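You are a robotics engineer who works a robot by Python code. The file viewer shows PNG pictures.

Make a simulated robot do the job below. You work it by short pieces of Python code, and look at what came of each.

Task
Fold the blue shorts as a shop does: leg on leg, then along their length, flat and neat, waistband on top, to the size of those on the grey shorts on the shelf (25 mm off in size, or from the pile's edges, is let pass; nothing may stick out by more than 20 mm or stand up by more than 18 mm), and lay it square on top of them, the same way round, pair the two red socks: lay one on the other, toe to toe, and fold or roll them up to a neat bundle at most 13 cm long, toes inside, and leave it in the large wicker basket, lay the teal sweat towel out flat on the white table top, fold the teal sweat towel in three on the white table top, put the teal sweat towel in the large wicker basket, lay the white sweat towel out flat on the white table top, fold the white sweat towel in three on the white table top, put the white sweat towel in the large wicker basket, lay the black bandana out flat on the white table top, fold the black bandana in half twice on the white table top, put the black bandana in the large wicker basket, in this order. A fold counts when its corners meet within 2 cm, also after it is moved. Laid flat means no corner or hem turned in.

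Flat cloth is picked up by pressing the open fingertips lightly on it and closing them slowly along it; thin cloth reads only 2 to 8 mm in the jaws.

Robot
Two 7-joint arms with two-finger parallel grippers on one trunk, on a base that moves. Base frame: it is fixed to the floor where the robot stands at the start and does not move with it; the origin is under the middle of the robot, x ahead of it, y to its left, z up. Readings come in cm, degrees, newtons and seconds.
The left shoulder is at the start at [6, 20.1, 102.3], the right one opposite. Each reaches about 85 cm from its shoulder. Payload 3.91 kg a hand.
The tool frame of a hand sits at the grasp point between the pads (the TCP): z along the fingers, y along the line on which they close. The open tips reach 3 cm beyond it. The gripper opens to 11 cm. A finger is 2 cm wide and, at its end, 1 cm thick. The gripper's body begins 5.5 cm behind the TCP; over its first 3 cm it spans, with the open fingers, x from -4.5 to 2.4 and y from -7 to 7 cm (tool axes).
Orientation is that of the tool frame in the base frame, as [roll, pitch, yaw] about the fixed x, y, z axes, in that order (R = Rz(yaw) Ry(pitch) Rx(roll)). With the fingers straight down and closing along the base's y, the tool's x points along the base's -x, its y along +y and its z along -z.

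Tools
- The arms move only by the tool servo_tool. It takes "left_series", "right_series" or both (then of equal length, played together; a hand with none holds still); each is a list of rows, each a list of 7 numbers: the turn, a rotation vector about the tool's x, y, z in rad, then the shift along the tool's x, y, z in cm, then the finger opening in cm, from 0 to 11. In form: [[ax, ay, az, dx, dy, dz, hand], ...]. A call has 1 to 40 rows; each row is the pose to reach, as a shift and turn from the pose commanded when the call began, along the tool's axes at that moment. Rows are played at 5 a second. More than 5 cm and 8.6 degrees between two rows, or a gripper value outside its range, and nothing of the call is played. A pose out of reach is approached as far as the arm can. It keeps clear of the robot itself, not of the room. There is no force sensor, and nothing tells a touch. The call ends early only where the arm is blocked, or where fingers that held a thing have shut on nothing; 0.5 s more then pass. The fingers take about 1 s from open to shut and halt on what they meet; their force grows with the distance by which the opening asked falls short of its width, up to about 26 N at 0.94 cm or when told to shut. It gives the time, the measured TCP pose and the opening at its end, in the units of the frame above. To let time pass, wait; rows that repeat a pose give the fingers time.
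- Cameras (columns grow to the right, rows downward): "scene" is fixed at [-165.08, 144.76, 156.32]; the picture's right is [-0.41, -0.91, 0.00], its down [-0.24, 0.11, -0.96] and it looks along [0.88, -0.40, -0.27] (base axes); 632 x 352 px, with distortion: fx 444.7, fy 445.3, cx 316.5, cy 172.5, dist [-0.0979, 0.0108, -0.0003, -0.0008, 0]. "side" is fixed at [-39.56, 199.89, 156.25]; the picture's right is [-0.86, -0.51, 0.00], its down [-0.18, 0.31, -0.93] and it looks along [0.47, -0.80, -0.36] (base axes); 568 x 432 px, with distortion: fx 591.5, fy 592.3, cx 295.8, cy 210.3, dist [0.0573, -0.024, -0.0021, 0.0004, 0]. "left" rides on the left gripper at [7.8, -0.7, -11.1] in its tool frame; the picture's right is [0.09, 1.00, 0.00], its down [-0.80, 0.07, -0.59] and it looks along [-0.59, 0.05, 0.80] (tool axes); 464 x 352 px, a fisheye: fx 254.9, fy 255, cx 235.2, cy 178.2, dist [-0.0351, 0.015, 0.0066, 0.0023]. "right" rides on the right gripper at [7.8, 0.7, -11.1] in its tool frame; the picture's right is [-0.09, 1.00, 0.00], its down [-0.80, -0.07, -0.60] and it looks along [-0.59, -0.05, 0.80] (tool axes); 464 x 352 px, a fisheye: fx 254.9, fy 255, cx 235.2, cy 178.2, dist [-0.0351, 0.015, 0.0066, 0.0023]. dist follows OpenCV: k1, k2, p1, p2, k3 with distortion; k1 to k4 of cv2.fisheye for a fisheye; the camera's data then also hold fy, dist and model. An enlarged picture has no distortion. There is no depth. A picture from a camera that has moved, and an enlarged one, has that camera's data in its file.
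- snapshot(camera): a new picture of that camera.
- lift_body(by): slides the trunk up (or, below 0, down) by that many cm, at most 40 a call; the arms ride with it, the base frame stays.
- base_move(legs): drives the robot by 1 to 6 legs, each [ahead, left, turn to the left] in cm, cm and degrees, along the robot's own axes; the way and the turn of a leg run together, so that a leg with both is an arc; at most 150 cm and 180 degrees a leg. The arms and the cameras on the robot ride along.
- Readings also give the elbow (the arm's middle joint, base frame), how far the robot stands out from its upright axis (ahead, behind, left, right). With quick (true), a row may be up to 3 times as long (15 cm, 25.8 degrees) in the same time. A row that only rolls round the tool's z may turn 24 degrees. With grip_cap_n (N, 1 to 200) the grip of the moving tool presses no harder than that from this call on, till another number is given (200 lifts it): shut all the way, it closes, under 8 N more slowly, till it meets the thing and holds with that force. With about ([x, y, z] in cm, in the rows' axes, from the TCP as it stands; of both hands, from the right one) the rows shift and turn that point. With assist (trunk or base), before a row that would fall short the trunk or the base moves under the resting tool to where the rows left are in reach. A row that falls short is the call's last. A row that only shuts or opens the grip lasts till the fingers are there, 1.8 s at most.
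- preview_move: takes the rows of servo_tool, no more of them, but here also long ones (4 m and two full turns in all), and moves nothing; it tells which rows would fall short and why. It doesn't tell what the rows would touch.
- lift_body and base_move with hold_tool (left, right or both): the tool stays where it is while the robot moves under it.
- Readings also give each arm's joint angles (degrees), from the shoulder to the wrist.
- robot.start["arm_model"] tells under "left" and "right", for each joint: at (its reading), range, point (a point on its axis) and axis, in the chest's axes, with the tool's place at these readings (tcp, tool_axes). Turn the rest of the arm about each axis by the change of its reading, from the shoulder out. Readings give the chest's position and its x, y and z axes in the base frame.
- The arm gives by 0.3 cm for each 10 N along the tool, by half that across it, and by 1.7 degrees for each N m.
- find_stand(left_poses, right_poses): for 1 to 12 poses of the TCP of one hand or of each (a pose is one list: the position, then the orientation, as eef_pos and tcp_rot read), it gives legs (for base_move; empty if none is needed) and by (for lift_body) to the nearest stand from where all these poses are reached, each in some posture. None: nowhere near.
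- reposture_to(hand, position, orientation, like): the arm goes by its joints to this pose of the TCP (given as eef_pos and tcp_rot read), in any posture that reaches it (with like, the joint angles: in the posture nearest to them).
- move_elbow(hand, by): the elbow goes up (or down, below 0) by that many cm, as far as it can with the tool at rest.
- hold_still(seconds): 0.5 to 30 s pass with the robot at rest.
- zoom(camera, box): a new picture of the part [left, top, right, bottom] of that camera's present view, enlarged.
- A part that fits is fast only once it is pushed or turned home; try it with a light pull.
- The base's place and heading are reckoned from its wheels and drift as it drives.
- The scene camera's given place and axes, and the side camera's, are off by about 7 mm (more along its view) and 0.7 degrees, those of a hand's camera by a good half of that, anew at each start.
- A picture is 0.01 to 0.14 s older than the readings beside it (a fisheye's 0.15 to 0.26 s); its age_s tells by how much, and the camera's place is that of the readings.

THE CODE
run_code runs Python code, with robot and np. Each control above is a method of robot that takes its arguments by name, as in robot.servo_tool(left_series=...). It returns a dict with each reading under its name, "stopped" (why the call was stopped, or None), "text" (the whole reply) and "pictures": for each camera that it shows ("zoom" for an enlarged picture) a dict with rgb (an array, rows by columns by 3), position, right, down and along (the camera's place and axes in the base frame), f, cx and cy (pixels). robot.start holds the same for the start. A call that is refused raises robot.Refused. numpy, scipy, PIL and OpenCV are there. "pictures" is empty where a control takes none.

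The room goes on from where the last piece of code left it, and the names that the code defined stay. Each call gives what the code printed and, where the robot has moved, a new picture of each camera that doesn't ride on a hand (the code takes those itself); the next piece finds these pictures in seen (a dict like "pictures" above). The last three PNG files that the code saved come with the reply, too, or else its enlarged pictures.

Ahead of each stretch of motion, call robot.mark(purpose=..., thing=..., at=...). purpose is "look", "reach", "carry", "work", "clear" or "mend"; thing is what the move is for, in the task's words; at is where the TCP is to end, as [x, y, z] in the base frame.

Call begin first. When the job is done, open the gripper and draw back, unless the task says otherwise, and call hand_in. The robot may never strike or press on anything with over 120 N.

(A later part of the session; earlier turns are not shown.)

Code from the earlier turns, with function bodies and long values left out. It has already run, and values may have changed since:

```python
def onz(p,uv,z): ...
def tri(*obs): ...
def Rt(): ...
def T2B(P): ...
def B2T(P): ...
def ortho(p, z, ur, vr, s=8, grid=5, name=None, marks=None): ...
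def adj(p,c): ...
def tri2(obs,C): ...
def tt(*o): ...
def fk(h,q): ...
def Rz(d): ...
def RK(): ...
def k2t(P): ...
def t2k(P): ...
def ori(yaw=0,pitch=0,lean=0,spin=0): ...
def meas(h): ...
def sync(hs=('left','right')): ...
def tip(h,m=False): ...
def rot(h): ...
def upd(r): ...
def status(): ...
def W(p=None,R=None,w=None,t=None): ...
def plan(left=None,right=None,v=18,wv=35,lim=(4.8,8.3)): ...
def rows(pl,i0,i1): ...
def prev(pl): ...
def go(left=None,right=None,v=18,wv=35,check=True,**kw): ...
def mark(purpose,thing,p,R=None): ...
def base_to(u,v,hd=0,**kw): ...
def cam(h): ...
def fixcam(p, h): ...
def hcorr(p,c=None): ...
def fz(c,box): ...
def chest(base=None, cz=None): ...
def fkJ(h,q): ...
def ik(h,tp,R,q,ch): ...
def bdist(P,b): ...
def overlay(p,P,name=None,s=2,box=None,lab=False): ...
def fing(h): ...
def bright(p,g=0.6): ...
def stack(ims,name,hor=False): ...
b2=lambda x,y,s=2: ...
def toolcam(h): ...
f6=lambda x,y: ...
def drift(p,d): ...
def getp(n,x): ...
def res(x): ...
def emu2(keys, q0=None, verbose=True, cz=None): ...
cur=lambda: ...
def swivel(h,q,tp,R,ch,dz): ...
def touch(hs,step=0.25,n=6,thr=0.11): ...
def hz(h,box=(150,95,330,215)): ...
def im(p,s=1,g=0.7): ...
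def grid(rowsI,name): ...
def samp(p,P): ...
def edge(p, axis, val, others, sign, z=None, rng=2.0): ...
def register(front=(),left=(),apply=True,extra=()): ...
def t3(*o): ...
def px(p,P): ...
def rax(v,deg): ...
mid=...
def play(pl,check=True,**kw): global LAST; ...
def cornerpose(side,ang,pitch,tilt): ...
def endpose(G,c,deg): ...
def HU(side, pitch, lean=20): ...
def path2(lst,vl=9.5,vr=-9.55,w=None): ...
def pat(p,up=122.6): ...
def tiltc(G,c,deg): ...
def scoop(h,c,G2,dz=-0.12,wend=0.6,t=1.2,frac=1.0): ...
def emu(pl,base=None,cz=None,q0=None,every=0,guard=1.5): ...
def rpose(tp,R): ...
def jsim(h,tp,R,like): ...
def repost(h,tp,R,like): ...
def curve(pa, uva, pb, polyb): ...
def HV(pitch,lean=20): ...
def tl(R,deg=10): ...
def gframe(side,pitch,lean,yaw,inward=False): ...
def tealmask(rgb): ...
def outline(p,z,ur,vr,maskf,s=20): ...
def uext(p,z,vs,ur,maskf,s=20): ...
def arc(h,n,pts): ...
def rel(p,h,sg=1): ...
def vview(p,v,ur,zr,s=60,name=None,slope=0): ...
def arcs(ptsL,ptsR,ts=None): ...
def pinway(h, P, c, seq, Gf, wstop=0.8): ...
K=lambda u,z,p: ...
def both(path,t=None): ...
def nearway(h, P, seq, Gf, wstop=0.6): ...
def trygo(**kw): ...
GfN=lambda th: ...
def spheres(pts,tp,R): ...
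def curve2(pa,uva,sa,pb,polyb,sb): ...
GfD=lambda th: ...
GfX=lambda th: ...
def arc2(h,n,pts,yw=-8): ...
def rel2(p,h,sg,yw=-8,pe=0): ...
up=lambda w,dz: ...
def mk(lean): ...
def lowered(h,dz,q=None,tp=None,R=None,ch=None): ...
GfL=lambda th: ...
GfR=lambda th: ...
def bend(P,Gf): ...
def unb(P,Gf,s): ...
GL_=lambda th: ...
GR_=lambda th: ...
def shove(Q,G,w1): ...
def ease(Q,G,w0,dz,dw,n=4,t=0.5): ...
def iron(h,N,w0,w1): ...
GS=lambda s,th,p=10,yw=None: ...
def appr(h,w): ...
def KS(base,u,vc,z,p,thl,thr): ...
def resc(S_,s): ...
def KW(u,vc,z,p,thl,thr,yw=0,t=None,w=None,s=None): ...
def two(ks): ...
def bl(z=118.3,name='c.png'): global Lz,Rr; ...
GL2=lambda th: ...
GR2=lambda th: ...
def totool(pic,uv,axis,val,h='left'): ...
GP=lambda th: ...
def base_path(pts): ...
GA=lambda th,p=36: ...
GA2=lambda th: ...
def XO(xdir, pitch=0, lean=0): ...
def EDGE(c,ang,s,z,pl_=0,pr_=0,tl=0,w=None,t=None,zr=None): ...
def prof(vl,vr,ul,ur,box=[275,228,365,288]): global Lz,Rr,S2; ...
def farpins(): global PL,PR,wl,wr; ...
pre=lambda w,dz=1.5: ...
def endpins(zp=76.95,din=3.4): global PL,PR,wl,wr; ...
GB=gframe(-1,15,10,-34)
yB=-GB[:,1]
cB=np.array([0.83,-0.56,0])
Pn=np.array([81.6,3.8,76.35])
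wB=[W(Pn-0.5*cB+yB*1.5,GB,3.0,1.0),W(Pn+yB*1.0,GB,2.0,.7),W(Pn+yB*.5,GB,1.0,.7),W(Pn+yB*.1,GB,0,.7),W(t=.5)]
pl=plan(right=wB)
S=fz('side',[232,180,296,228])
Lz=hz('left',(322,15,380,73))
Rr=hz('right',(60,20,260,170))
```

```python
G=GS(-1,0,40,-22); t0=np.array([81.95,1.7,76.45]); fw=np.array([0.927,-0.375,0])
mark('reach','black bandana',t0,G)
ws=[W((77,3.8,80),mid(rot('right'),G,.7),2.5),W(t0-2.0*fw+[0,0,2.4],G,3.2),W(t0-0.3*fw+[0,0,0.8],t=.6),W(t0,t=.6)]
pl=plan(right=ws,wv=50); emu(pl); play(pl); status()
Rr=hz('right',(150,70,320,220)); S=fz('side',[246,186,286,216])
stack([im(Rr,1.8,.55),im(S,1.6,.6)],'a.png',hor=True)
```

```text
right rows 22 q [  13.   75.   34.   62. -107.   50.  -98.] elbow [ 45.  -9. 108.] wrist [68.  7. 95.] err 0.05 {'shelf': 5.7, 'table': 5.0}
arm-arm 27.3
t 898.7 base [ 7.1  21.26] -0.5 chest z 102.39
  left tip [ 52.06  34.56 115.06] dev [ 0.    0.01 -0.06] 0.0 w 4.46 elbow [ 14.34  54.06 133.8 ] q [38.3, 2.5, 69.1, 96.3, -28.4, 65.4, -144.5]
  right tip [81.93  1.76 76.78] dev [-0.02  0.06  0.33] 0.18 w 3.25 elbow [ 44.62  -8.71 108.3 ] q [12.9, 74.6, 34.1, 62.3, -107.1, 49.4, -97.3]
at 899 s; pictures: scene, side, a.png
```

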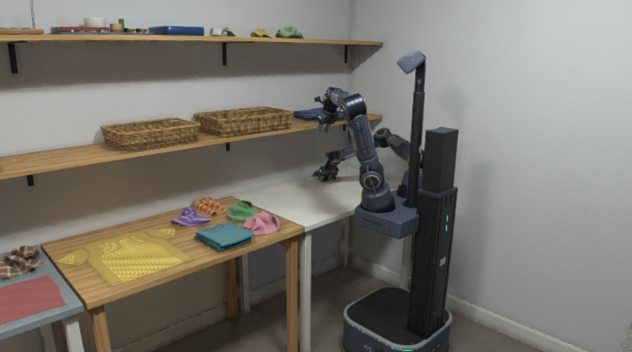

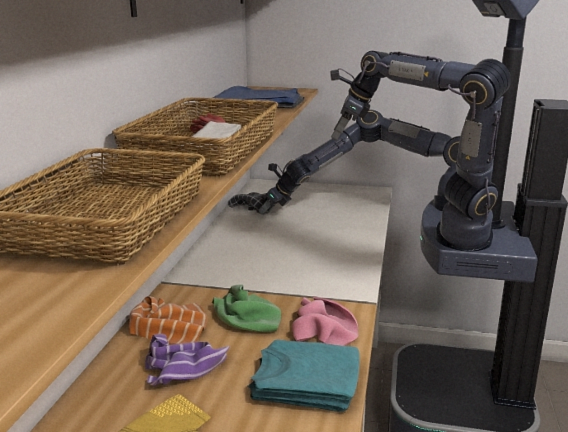

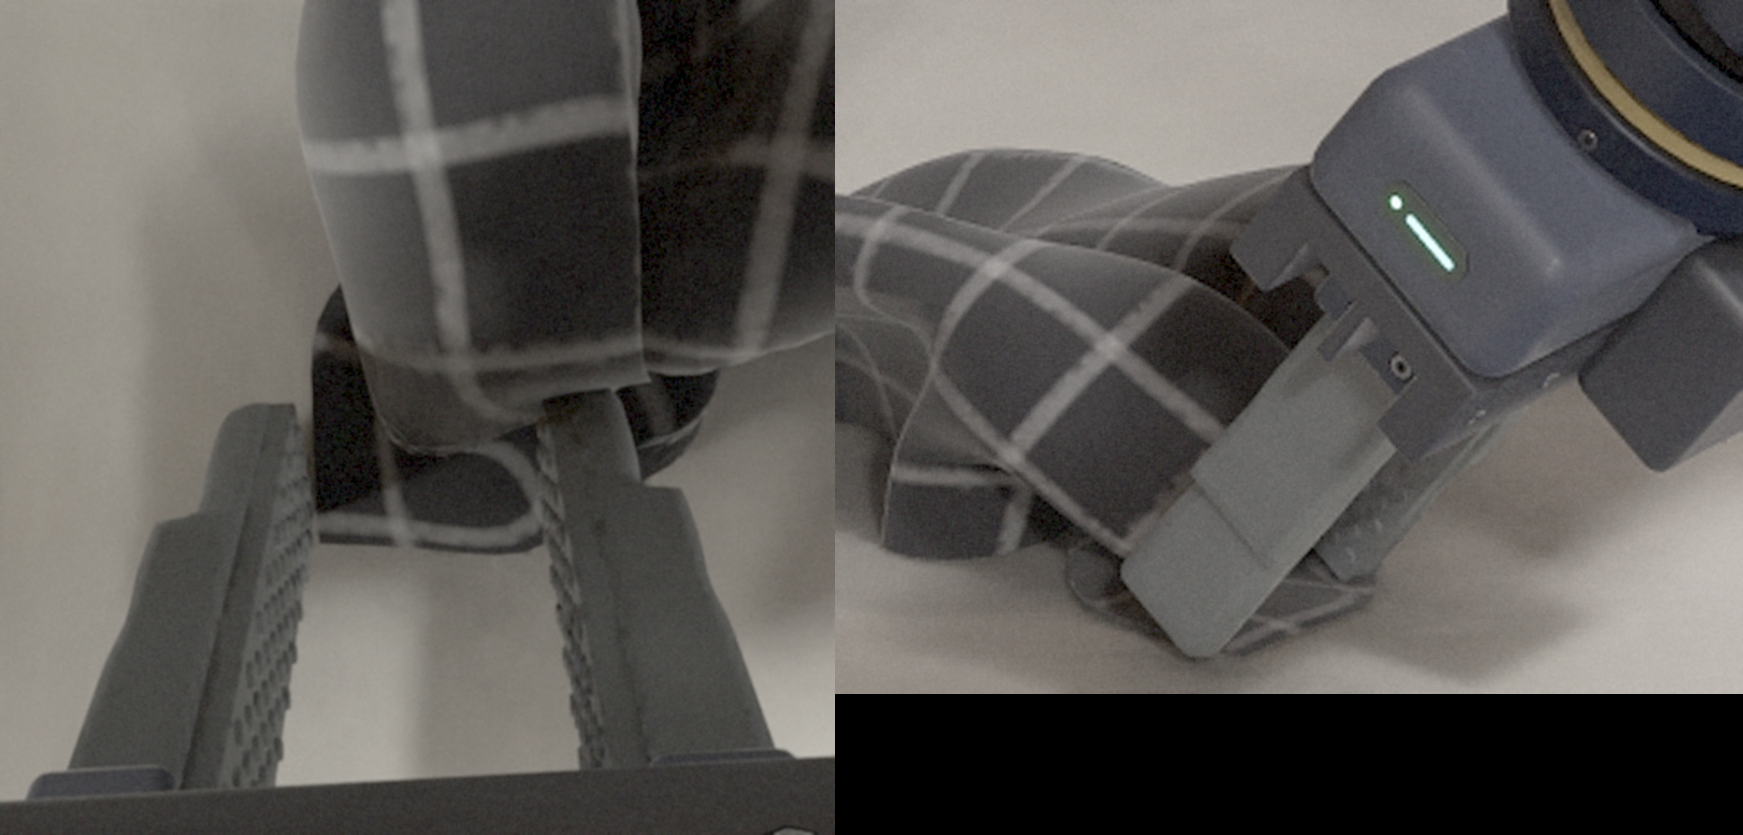

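```python
trygo(right=[W(t0+[0,0,.05],None,1.6,.9),W(t0+[0,0,.08],None,0,1.1),W(t=.5)]); status()
Rr=hz('right',(170,100,300,220)); S=fz('side',[246,186,286,216])
stack([im(Rr,1.8,.55),im(S,1.6,.6)],'a.png',hor=True)
```

```text
t 904.3 base [ 7.11 21.26] -0.5 chest z 102.38
  left tip [ 52.07  34.55 115.06] dev [ 0.01 -0.   -0.06] 0.0 w 4.46 elbow [ 14.34  54.06 133.8 ] q [38.3, 2.5, 69.1, 96.3, -28.4, 65.4, -144.5]
  right tip [82.01  1.77 76.78] dev [0.06 0.07 0.25] 0.15 w 0.79 elbow [ 44.65  -8.62 108.3 ] q [12.6, 74.7, 33.9, 61.9, -106.6, 49.5, -97.9]
at 904 s; pictures: scene, side, a.png
```

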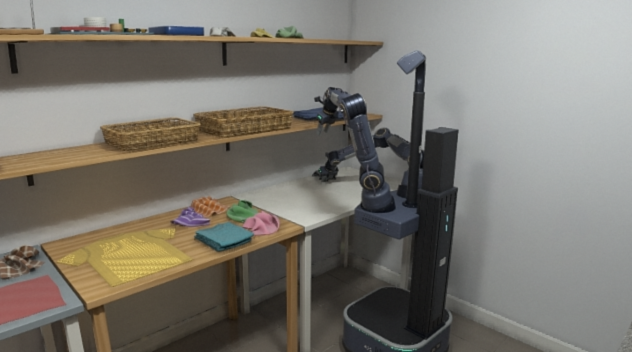

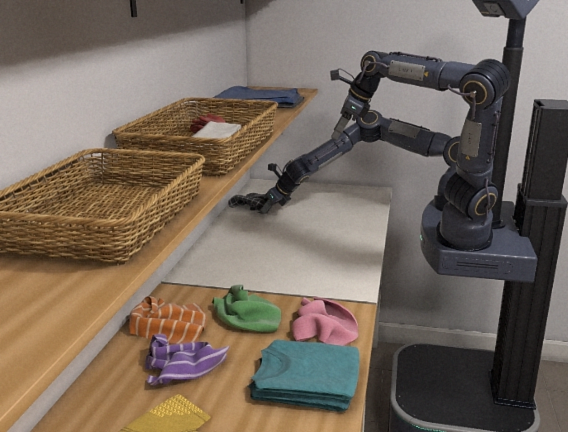

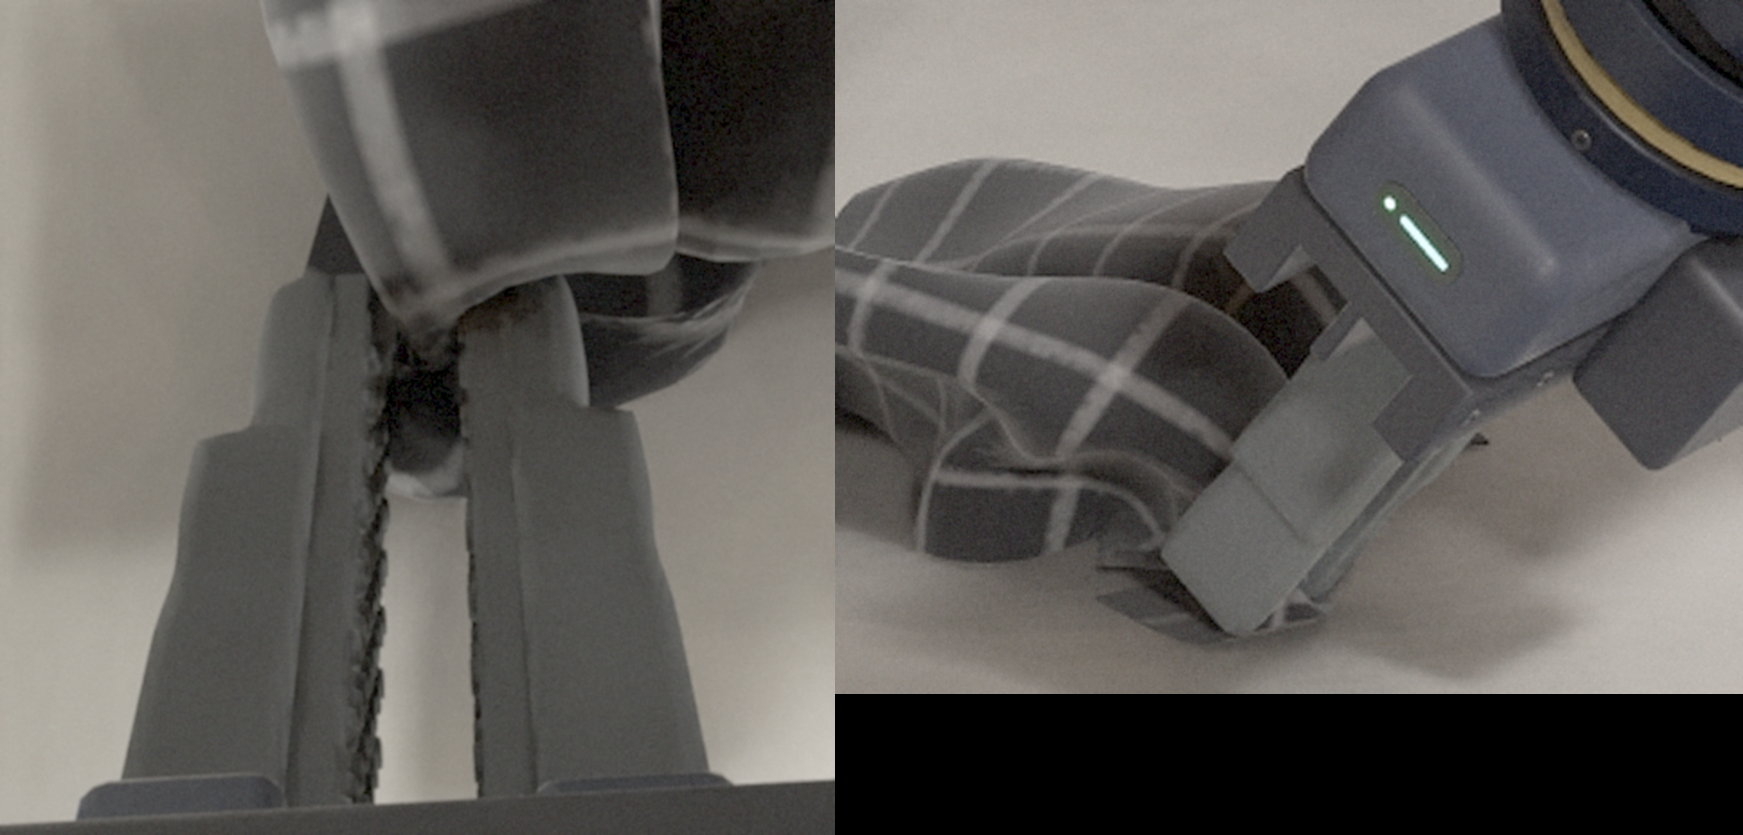

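```python
G1=GS(-1,0,22,-15)
mark('carry','black bandana',(47,8,81),G1)
pl=plan(right=[W((79.5,2.6,78.2),t=.7),W((66,8,80.5),GS(-1,0,32,-18)),W((47,8,81),G1)],left=[W((52,35,113)),W((52,37,104),GS(1,-6,24,10)),W((53,38,93),GS(1,-8,20,25))],v=14); emu(pl)
try: play(pl)
except RuntimeError as e: print(e)
status()
L=cam('left'); S=fz('side',[240,170,370,268])
im(S,2,.6).save('a.png'); im(L,2,.6).save('b.png'); ortho(S,76.1,(40,95),(-15,30),s=16,name='c.png')
```

```text
left rows 18 q [ 27.  24.  50. 117. -64.  51. -94.] elbow [ 26.  58. 129.] wrist [ 44.  37. 115.] err 0.04 {}
right rows 18 q [ 19.  46.  45. 131. -99.  59. -67.] elbow [ 36. -14. 122.] wrist [ 39.  10. 103.] err 0.05 {'table': 5.3}
arm-arm 14.7
t 908.5 base [ 7.11 21.26] -0.5 chest z 102.38
  left tip [53.   38.01 92.9 ] dev [-0.    0.01 -0.1 ] 0.2 w 4.46 elbow [ 25.69  57.69 129.4 ] q [25.6, 24.0, 48.8, 117.5, -64.0, 51.0, -93.6]
  right tip [47.    8.06 81.06] dev [-0.    0.06  0.06] 0.36 w 0.24 elbow [ 35.76 -14.67 121.5 ] q [20.1, 46.3, 46.1, 131.0, -98.4, 59.7, -67.0]
at 908 s; pictures: scene, side, a.png, b.png, c.png
```

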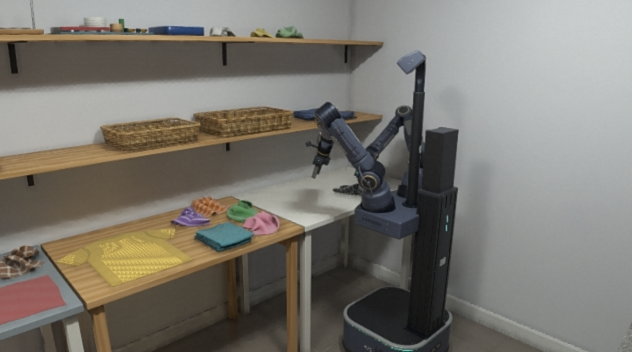

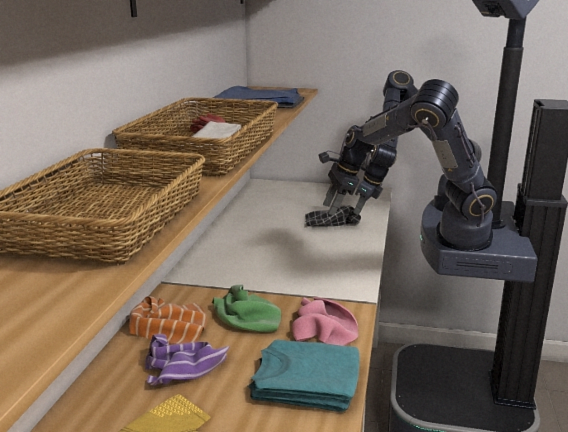

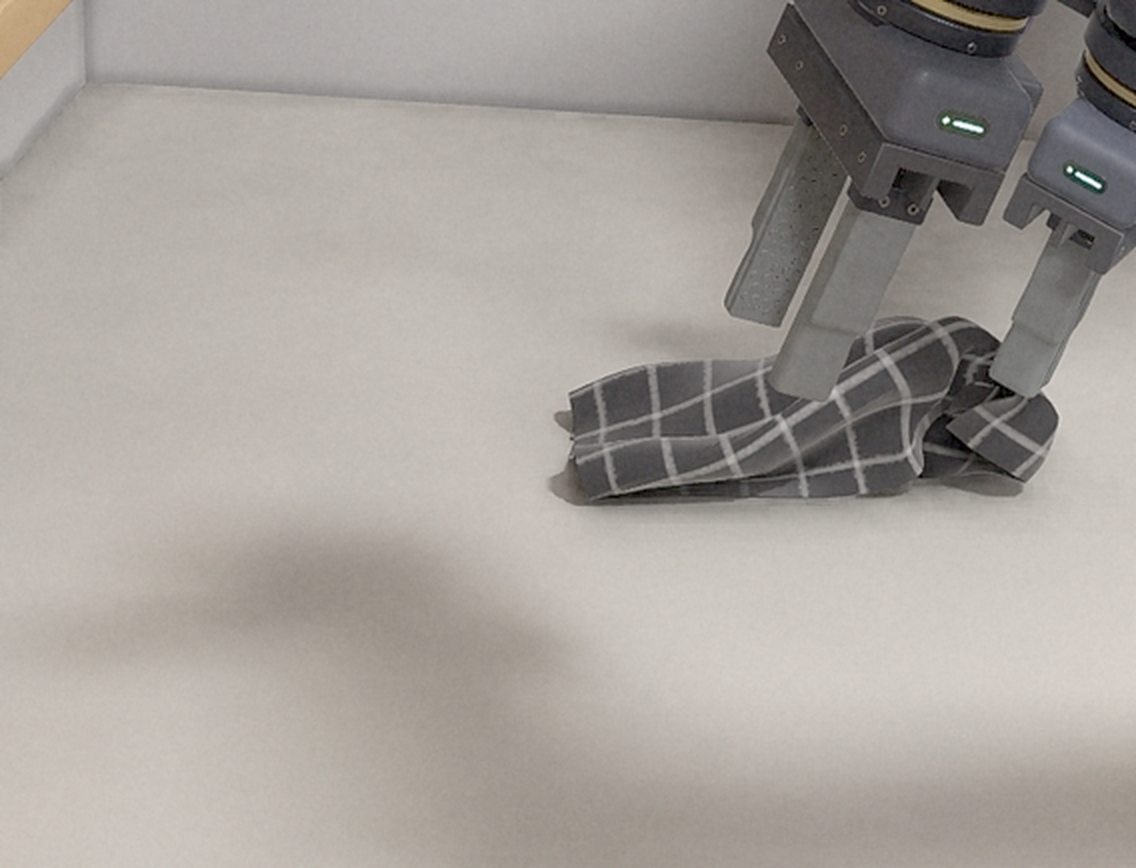

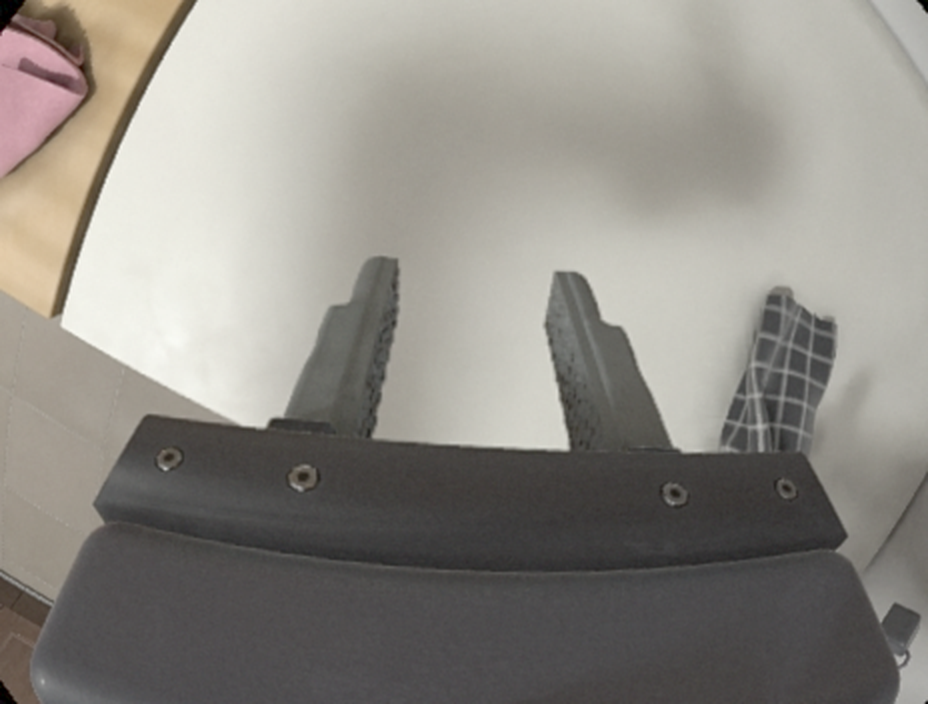

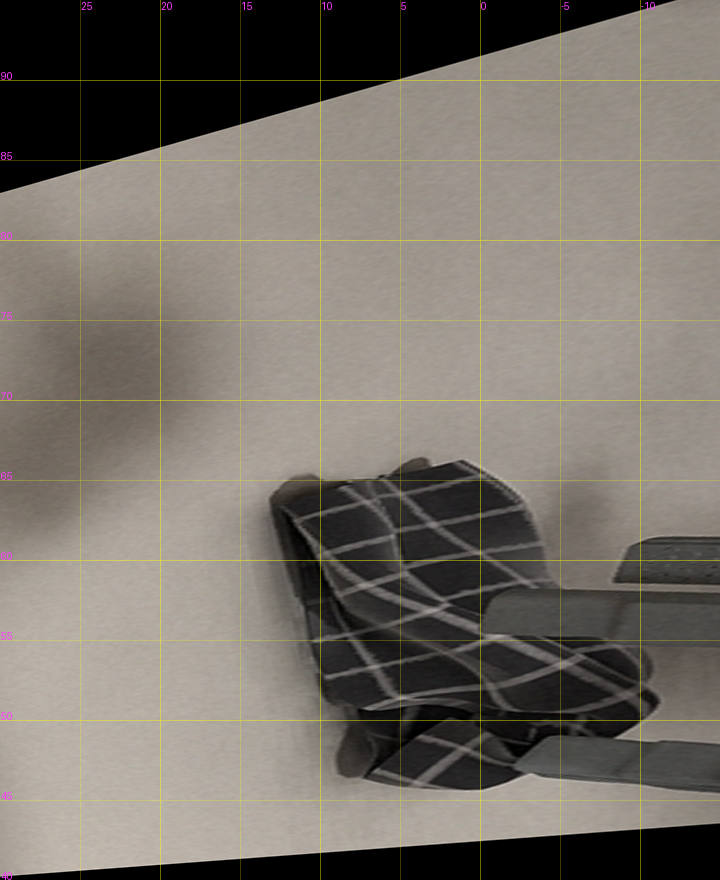

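```python
R_=cam('right'); Rr=hz('right',(120,0,340,220)); Lz=hz('left',(350,130,440,230)); S=fz('side',[298,198,368,238])
stack([im(R_,2,.55),im(Rr,1.5,.55)],'a.png',hor=True); im(Lz,2,.55).save('b.png'); im(S,2.2,.55).save('c.png')
```

```text
at 908 s; pictures: a.png, b.png, c.png
```

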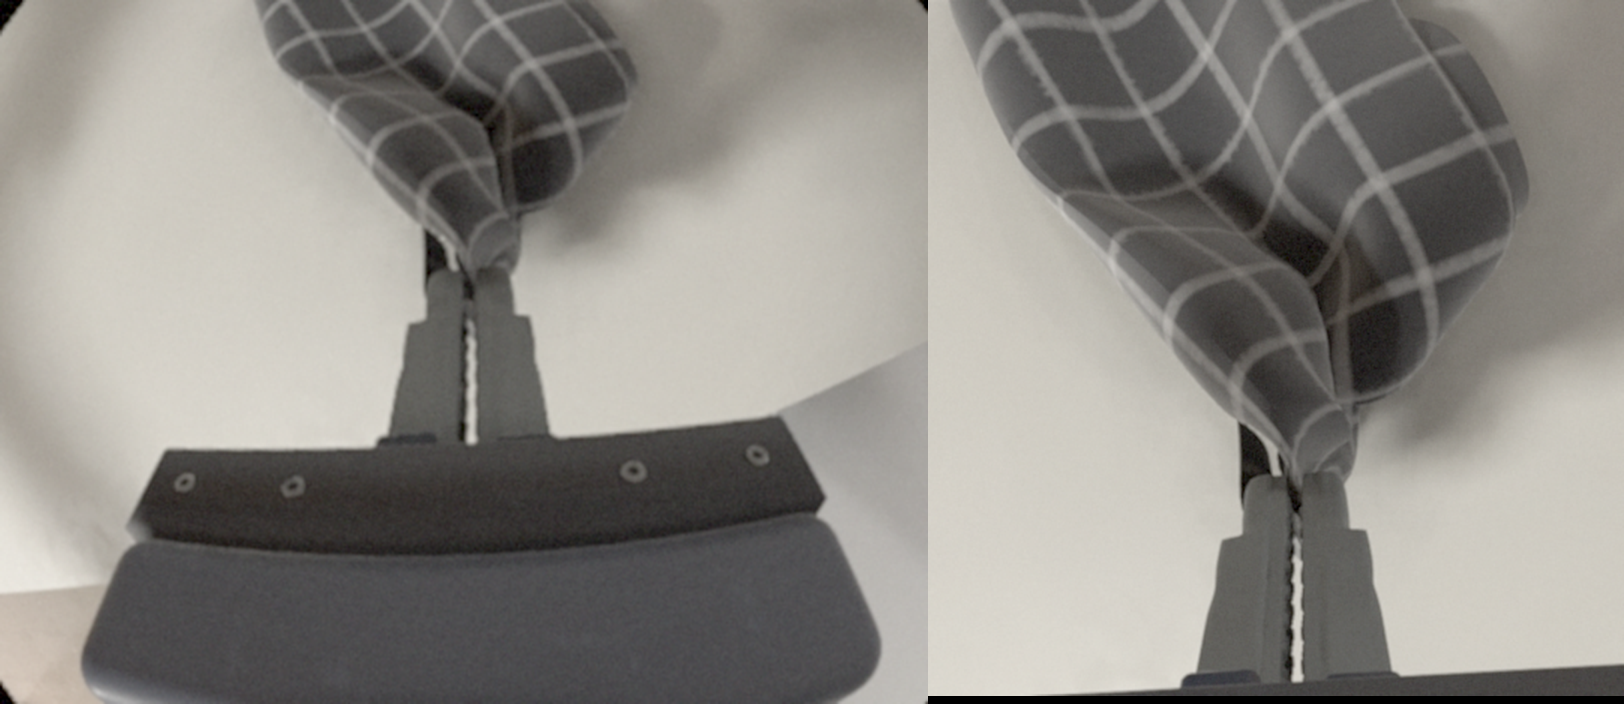

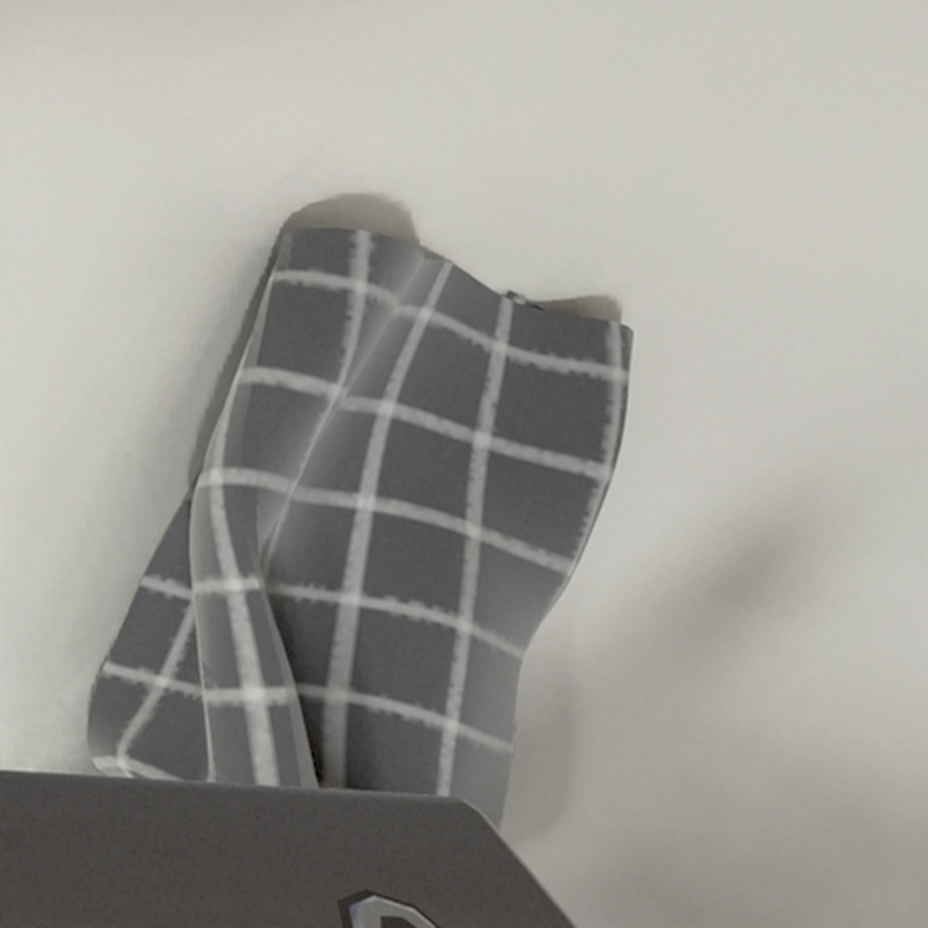

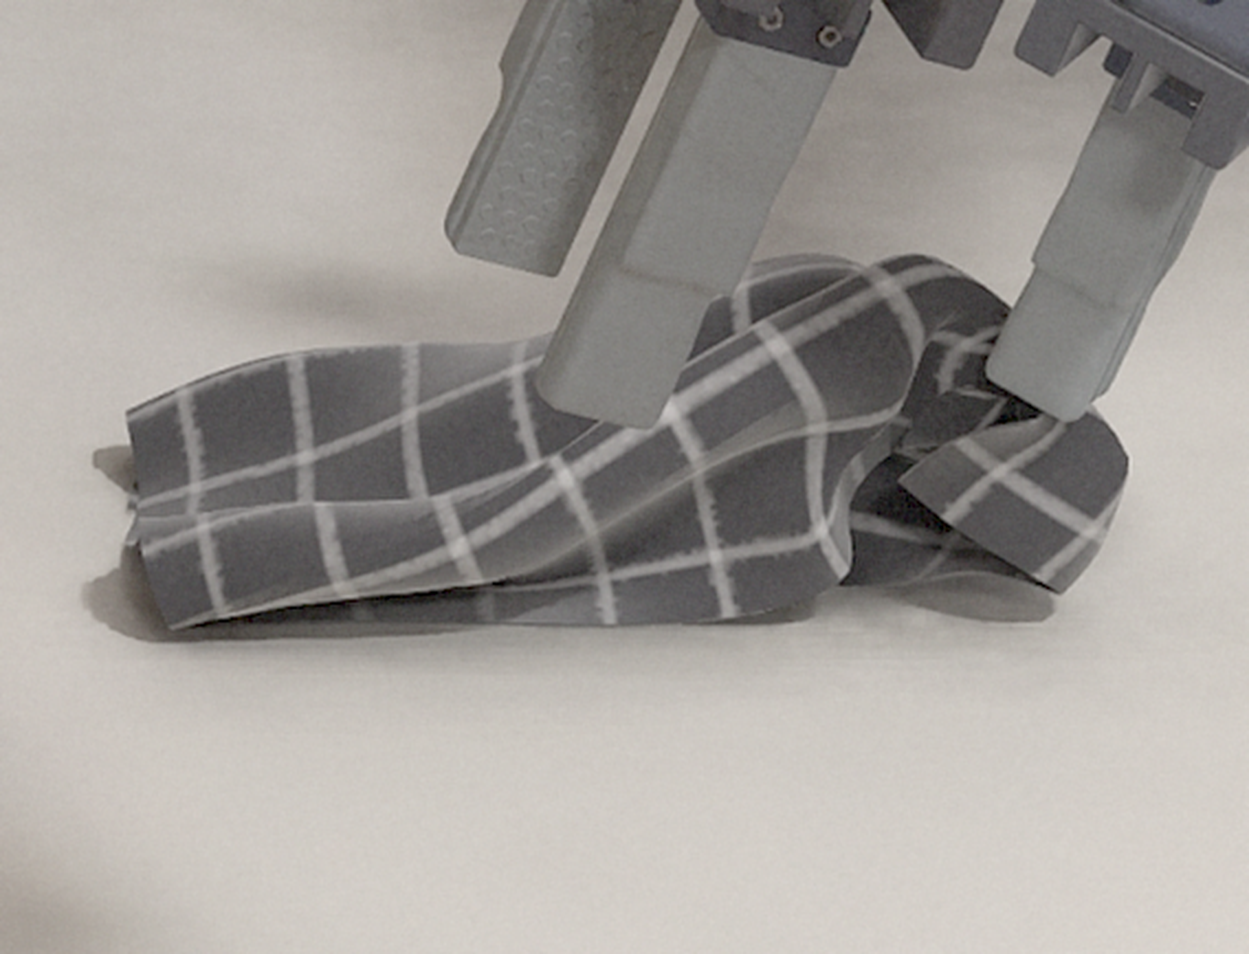

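```python
G1=GS(-1,0,18,-15)
mark('work','black bandana',(52,10,108),G1)
pl=plan(right=[W((51,9,92)),W((52,10,108),G1)],left=[W((53,37,91),mid(rot('left'),gframe(1,0,20,0),.5)),W((53,35,88),gframe(1,0,20,0))],v=13,wv=40); emu(pl)
try: play(pl)
except RuntimeError as e: print(e)
status()
L=cam('left'); S=fz('side',[280,125,390,245]); R_=cam('right')
im(S,2,.6).save('a.png'); stack([im(L,2,.6),im(R_,2,.6)],'b.png',hor=True)
```

```text
left rows 13 q [ 31.  38.  44. 103. -32.  53. -62.] elbow [ 31.  60. 124.] wrist [ 53.  43. 110.] err 0.05 {}
right rows 13 q [  18.   26.   68.   95.  -53.   86. -110.] elbow [ 27. -14. 129.] wrist [ 45.  12. 130.] err 0.02 {}
arm-arm 14.0
t 912.2 base [ 7.11 21.26] -0.5 chest z 102.41
  left tip [53.04 35.07 87.98] dev [ 0.04  0.07 -0.02] 0.22 w 4.46 elbow [ 31.1   60.54 123.9 ] q [30.6, 37.7, 44.2, 103.0, -32.7, 52.8, -61.5]
  right tip [ 52.07  10.02 107.93] dev [ 0.07  0.02 -0.07] 0.14 w 0.24 elbow [ 26.63 -13.47 129.5 ] q [18.4, 25.5, 67.4, 95.7, -53.1, 85.2, -110.0]
at 913 s; pictures: scene, side, a.png, b.png
```

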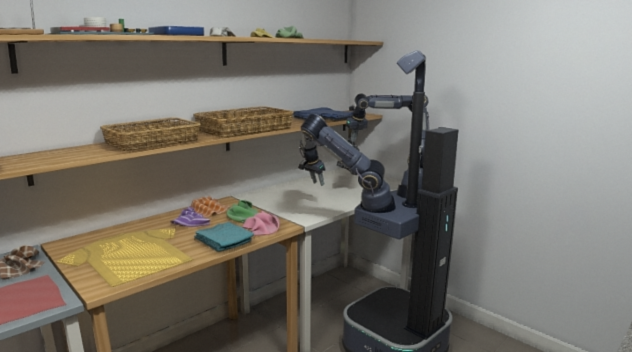

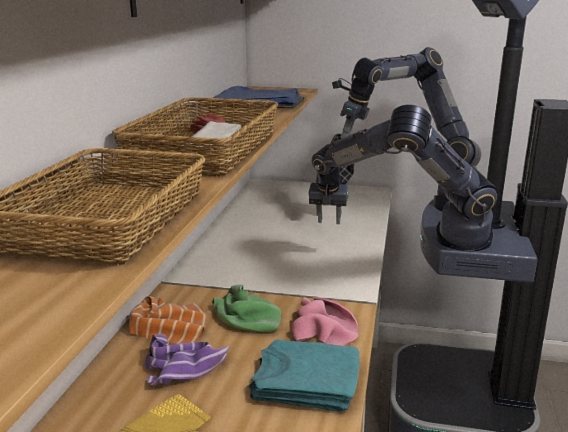

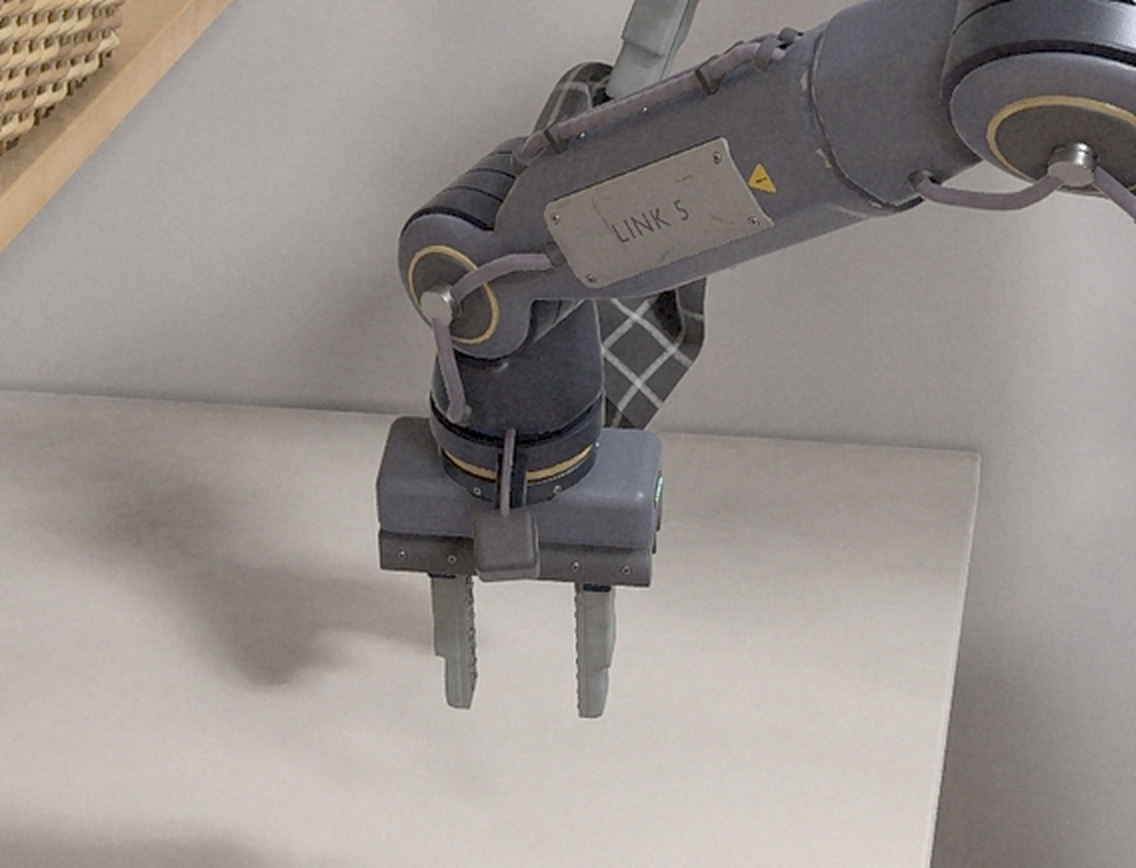

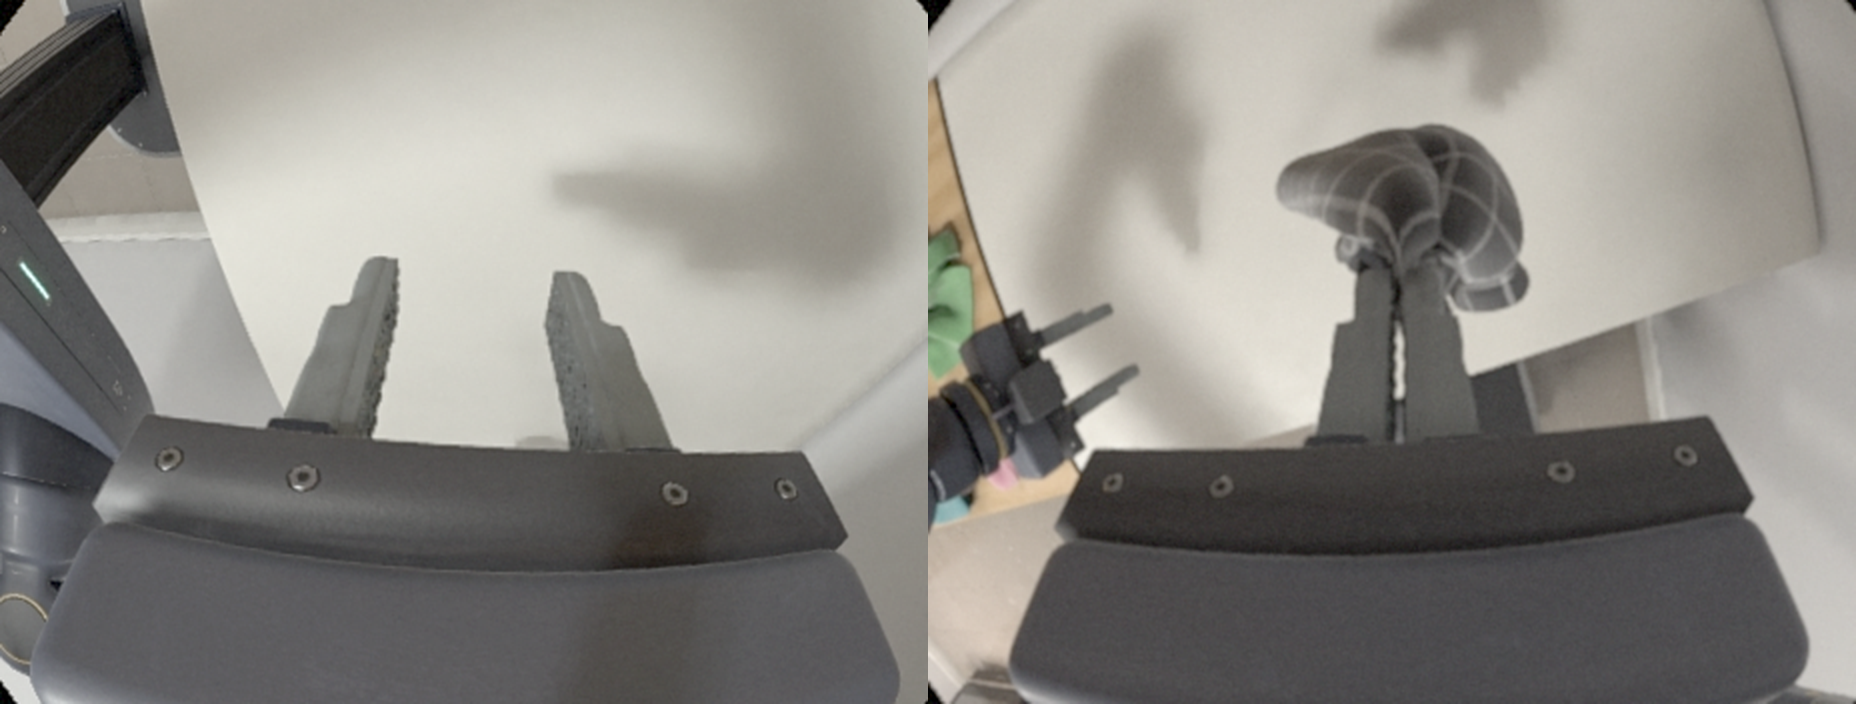

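```python
Sc=fz('scene',[320,110,390,200]); im(Sc,1.6,.6).save('a.png'); Rr=hz('right',(160,50,320,180)); im(Rr,2,.55).save('b.png'); print(B2T(S['position']),B2T(Sc['position']))
```

```text
[ 31.27 201.61 156.44] [-105.82  192.81  156.02]
at 913 s; pictures: a.png, b.png
```

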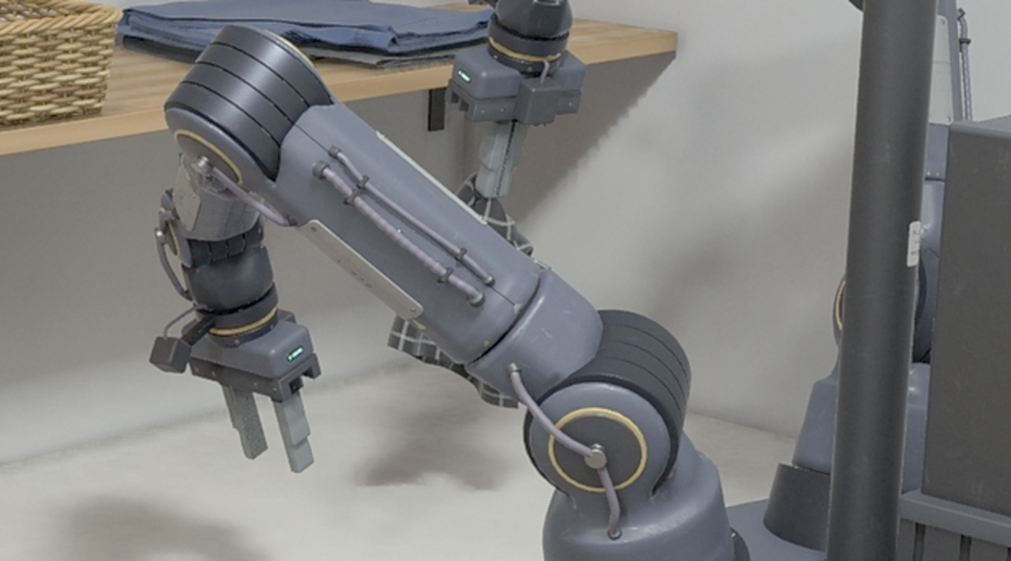

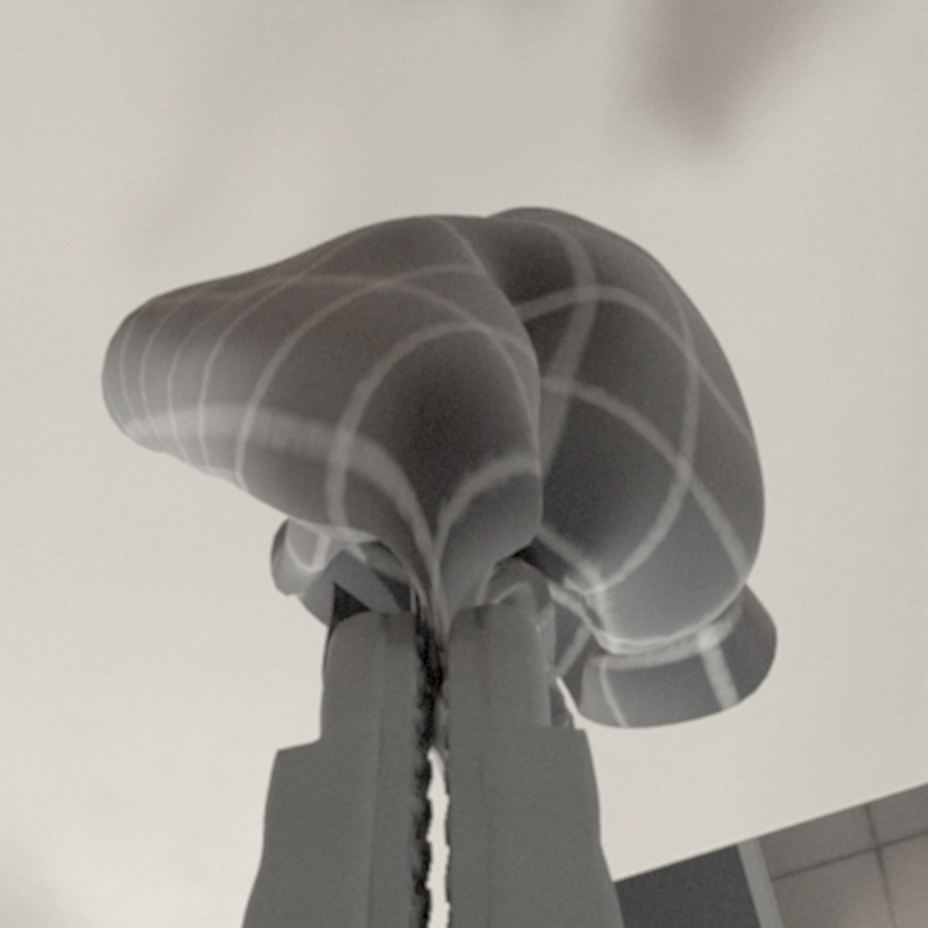

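```python
GR=XO(-85,10,0); GL=gframe(1,0,55,25); print(GL.round(2))
mark('reach','black bandana',(48,30,89),GL)
pl=plan(right=[W((56,10,107),GR)],left=[W((48,30,89),GL,3.5)],wv=40); emu(pl)
try: play(pl)
except RuntimeError as e: print(e)
status()
L=cam('left'); S=fz('side',[290,120,390,225]); R_=cam('right')
im(S,2,.6).save('a.png'); stack([im(L,2,.6),im(R_,2,.6)],'b.png',hor=True)
```

```text
[[-0.24  0.91  0.35]
 [ 0.52  0.42 -0.74]
 [-0.82  0.   -0.57]]
left rows 11 q [ 62.  44.  62. 131. -16.  10. -67.] elbow [ 24.  69. 118.] wrist [ 40.  47. 102.] err 0.04 {}
right rows 11 q [  0.  38.  47.  72. -49. 101. -51.] elbow [ 34.  -8. 127.] wrist [ 56.  14. 130.] err 0.05 {'shelf': 4.0}
arm-arm 18.6
t 916.1 base [ 7.11 21.26] -0.5 chest z 102.48
  left tip [48.13 29.96 88.91] dev [ 0.13 -0.04 -0.09] 0.06 w 3.46 elbow [ 24.42  69.26 118.5 ] q [61.6, 43.5, 61.5, 130.7, -16.5, 9.3, -66.8]
  right tip [ 56.04  10.07 106.92] dev [ 0.04  0.07 -0.08] 0.32 w 0.24 elbow [ 33.76  -8.   127.4 ] q [0.5, 38.2, 47.9, 72.7, -49.5, 101.7, -50.8]
at 916 s; pictures: scene, side, a.png, b.png
```

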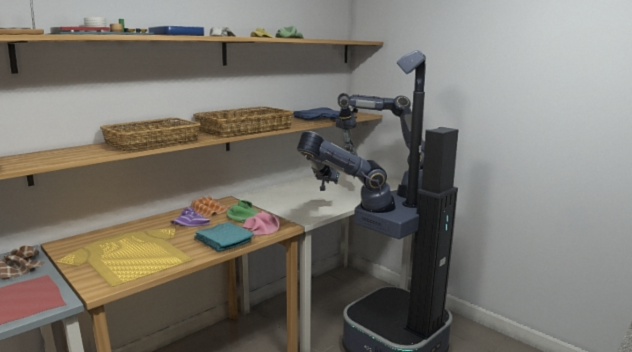

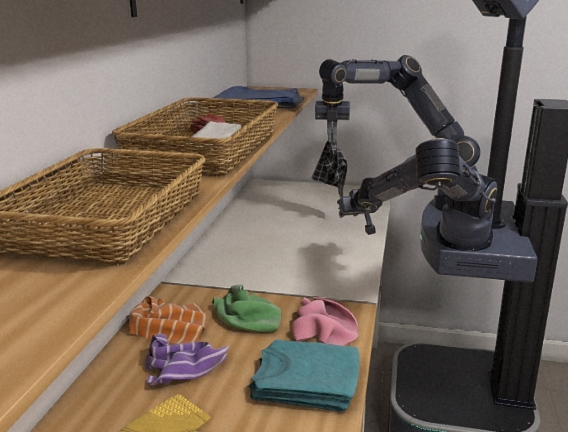

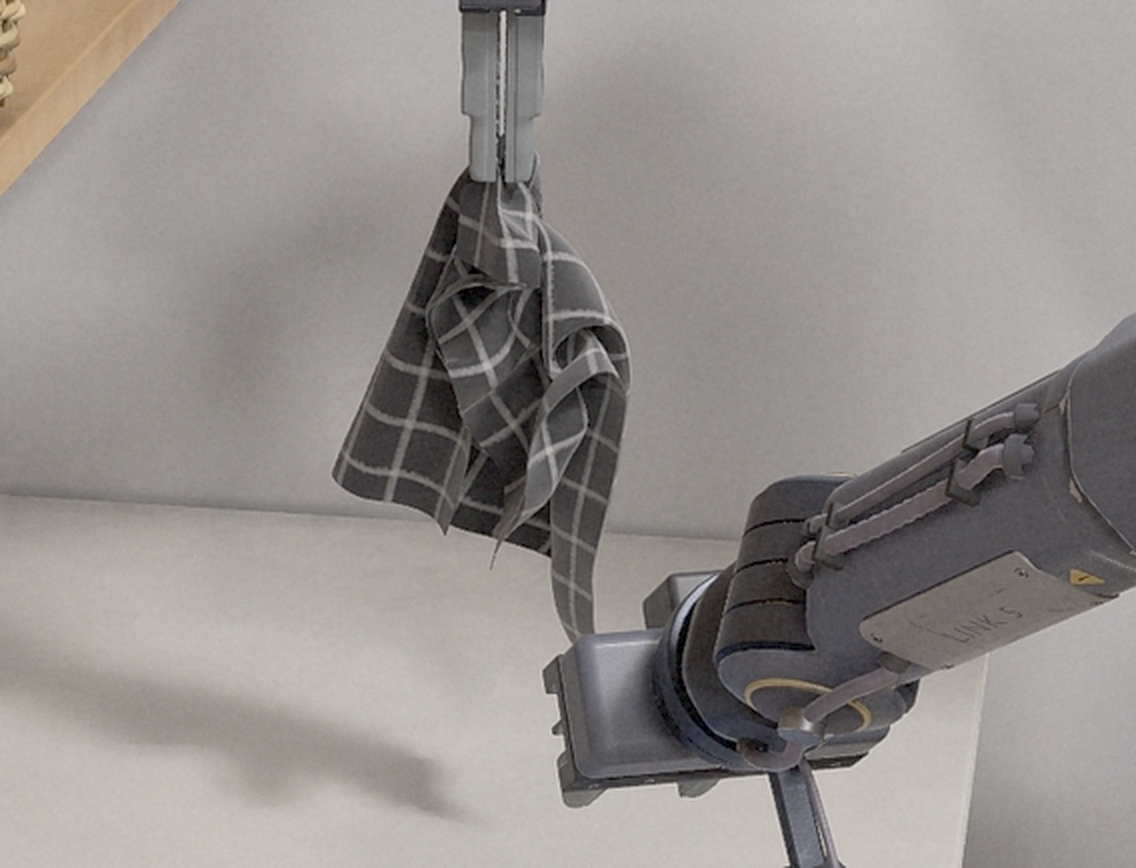

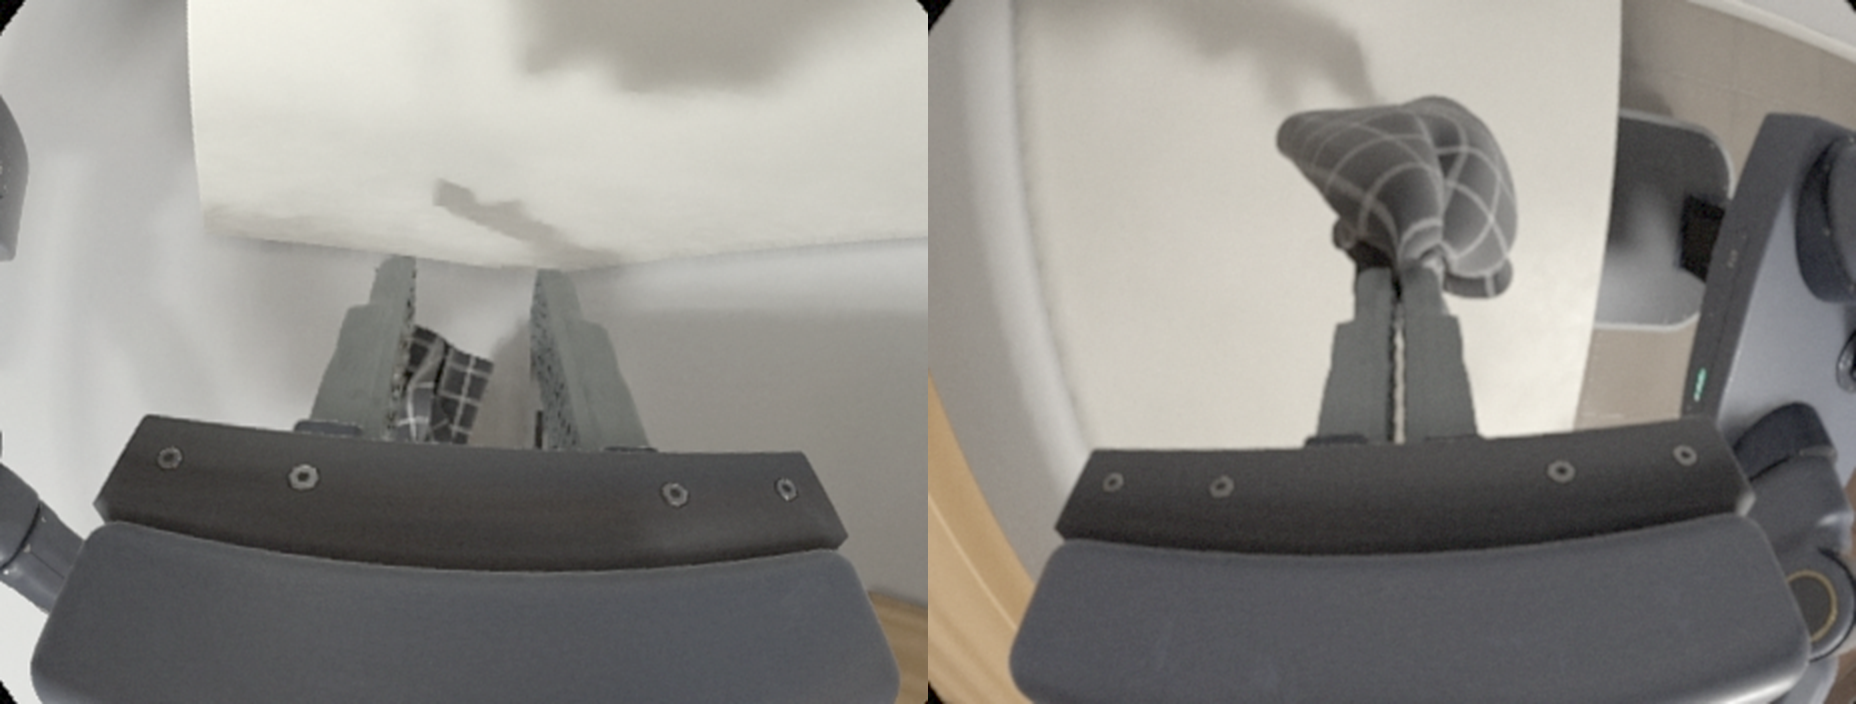

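```python
S=fz('side',[305,138,360,200]); im(S,2.4,.5).save('a.png'); Lz=hz('left',(185,150,265,230)); im(Lz,2,.5).rotate(180).save('b.png')
Sc=fz('scene',[325,135,375,190]); im(Sc,1.6,.55).save('c.png')
```

```text
at 916 s; pictures: a.png, b.png, c.png
```

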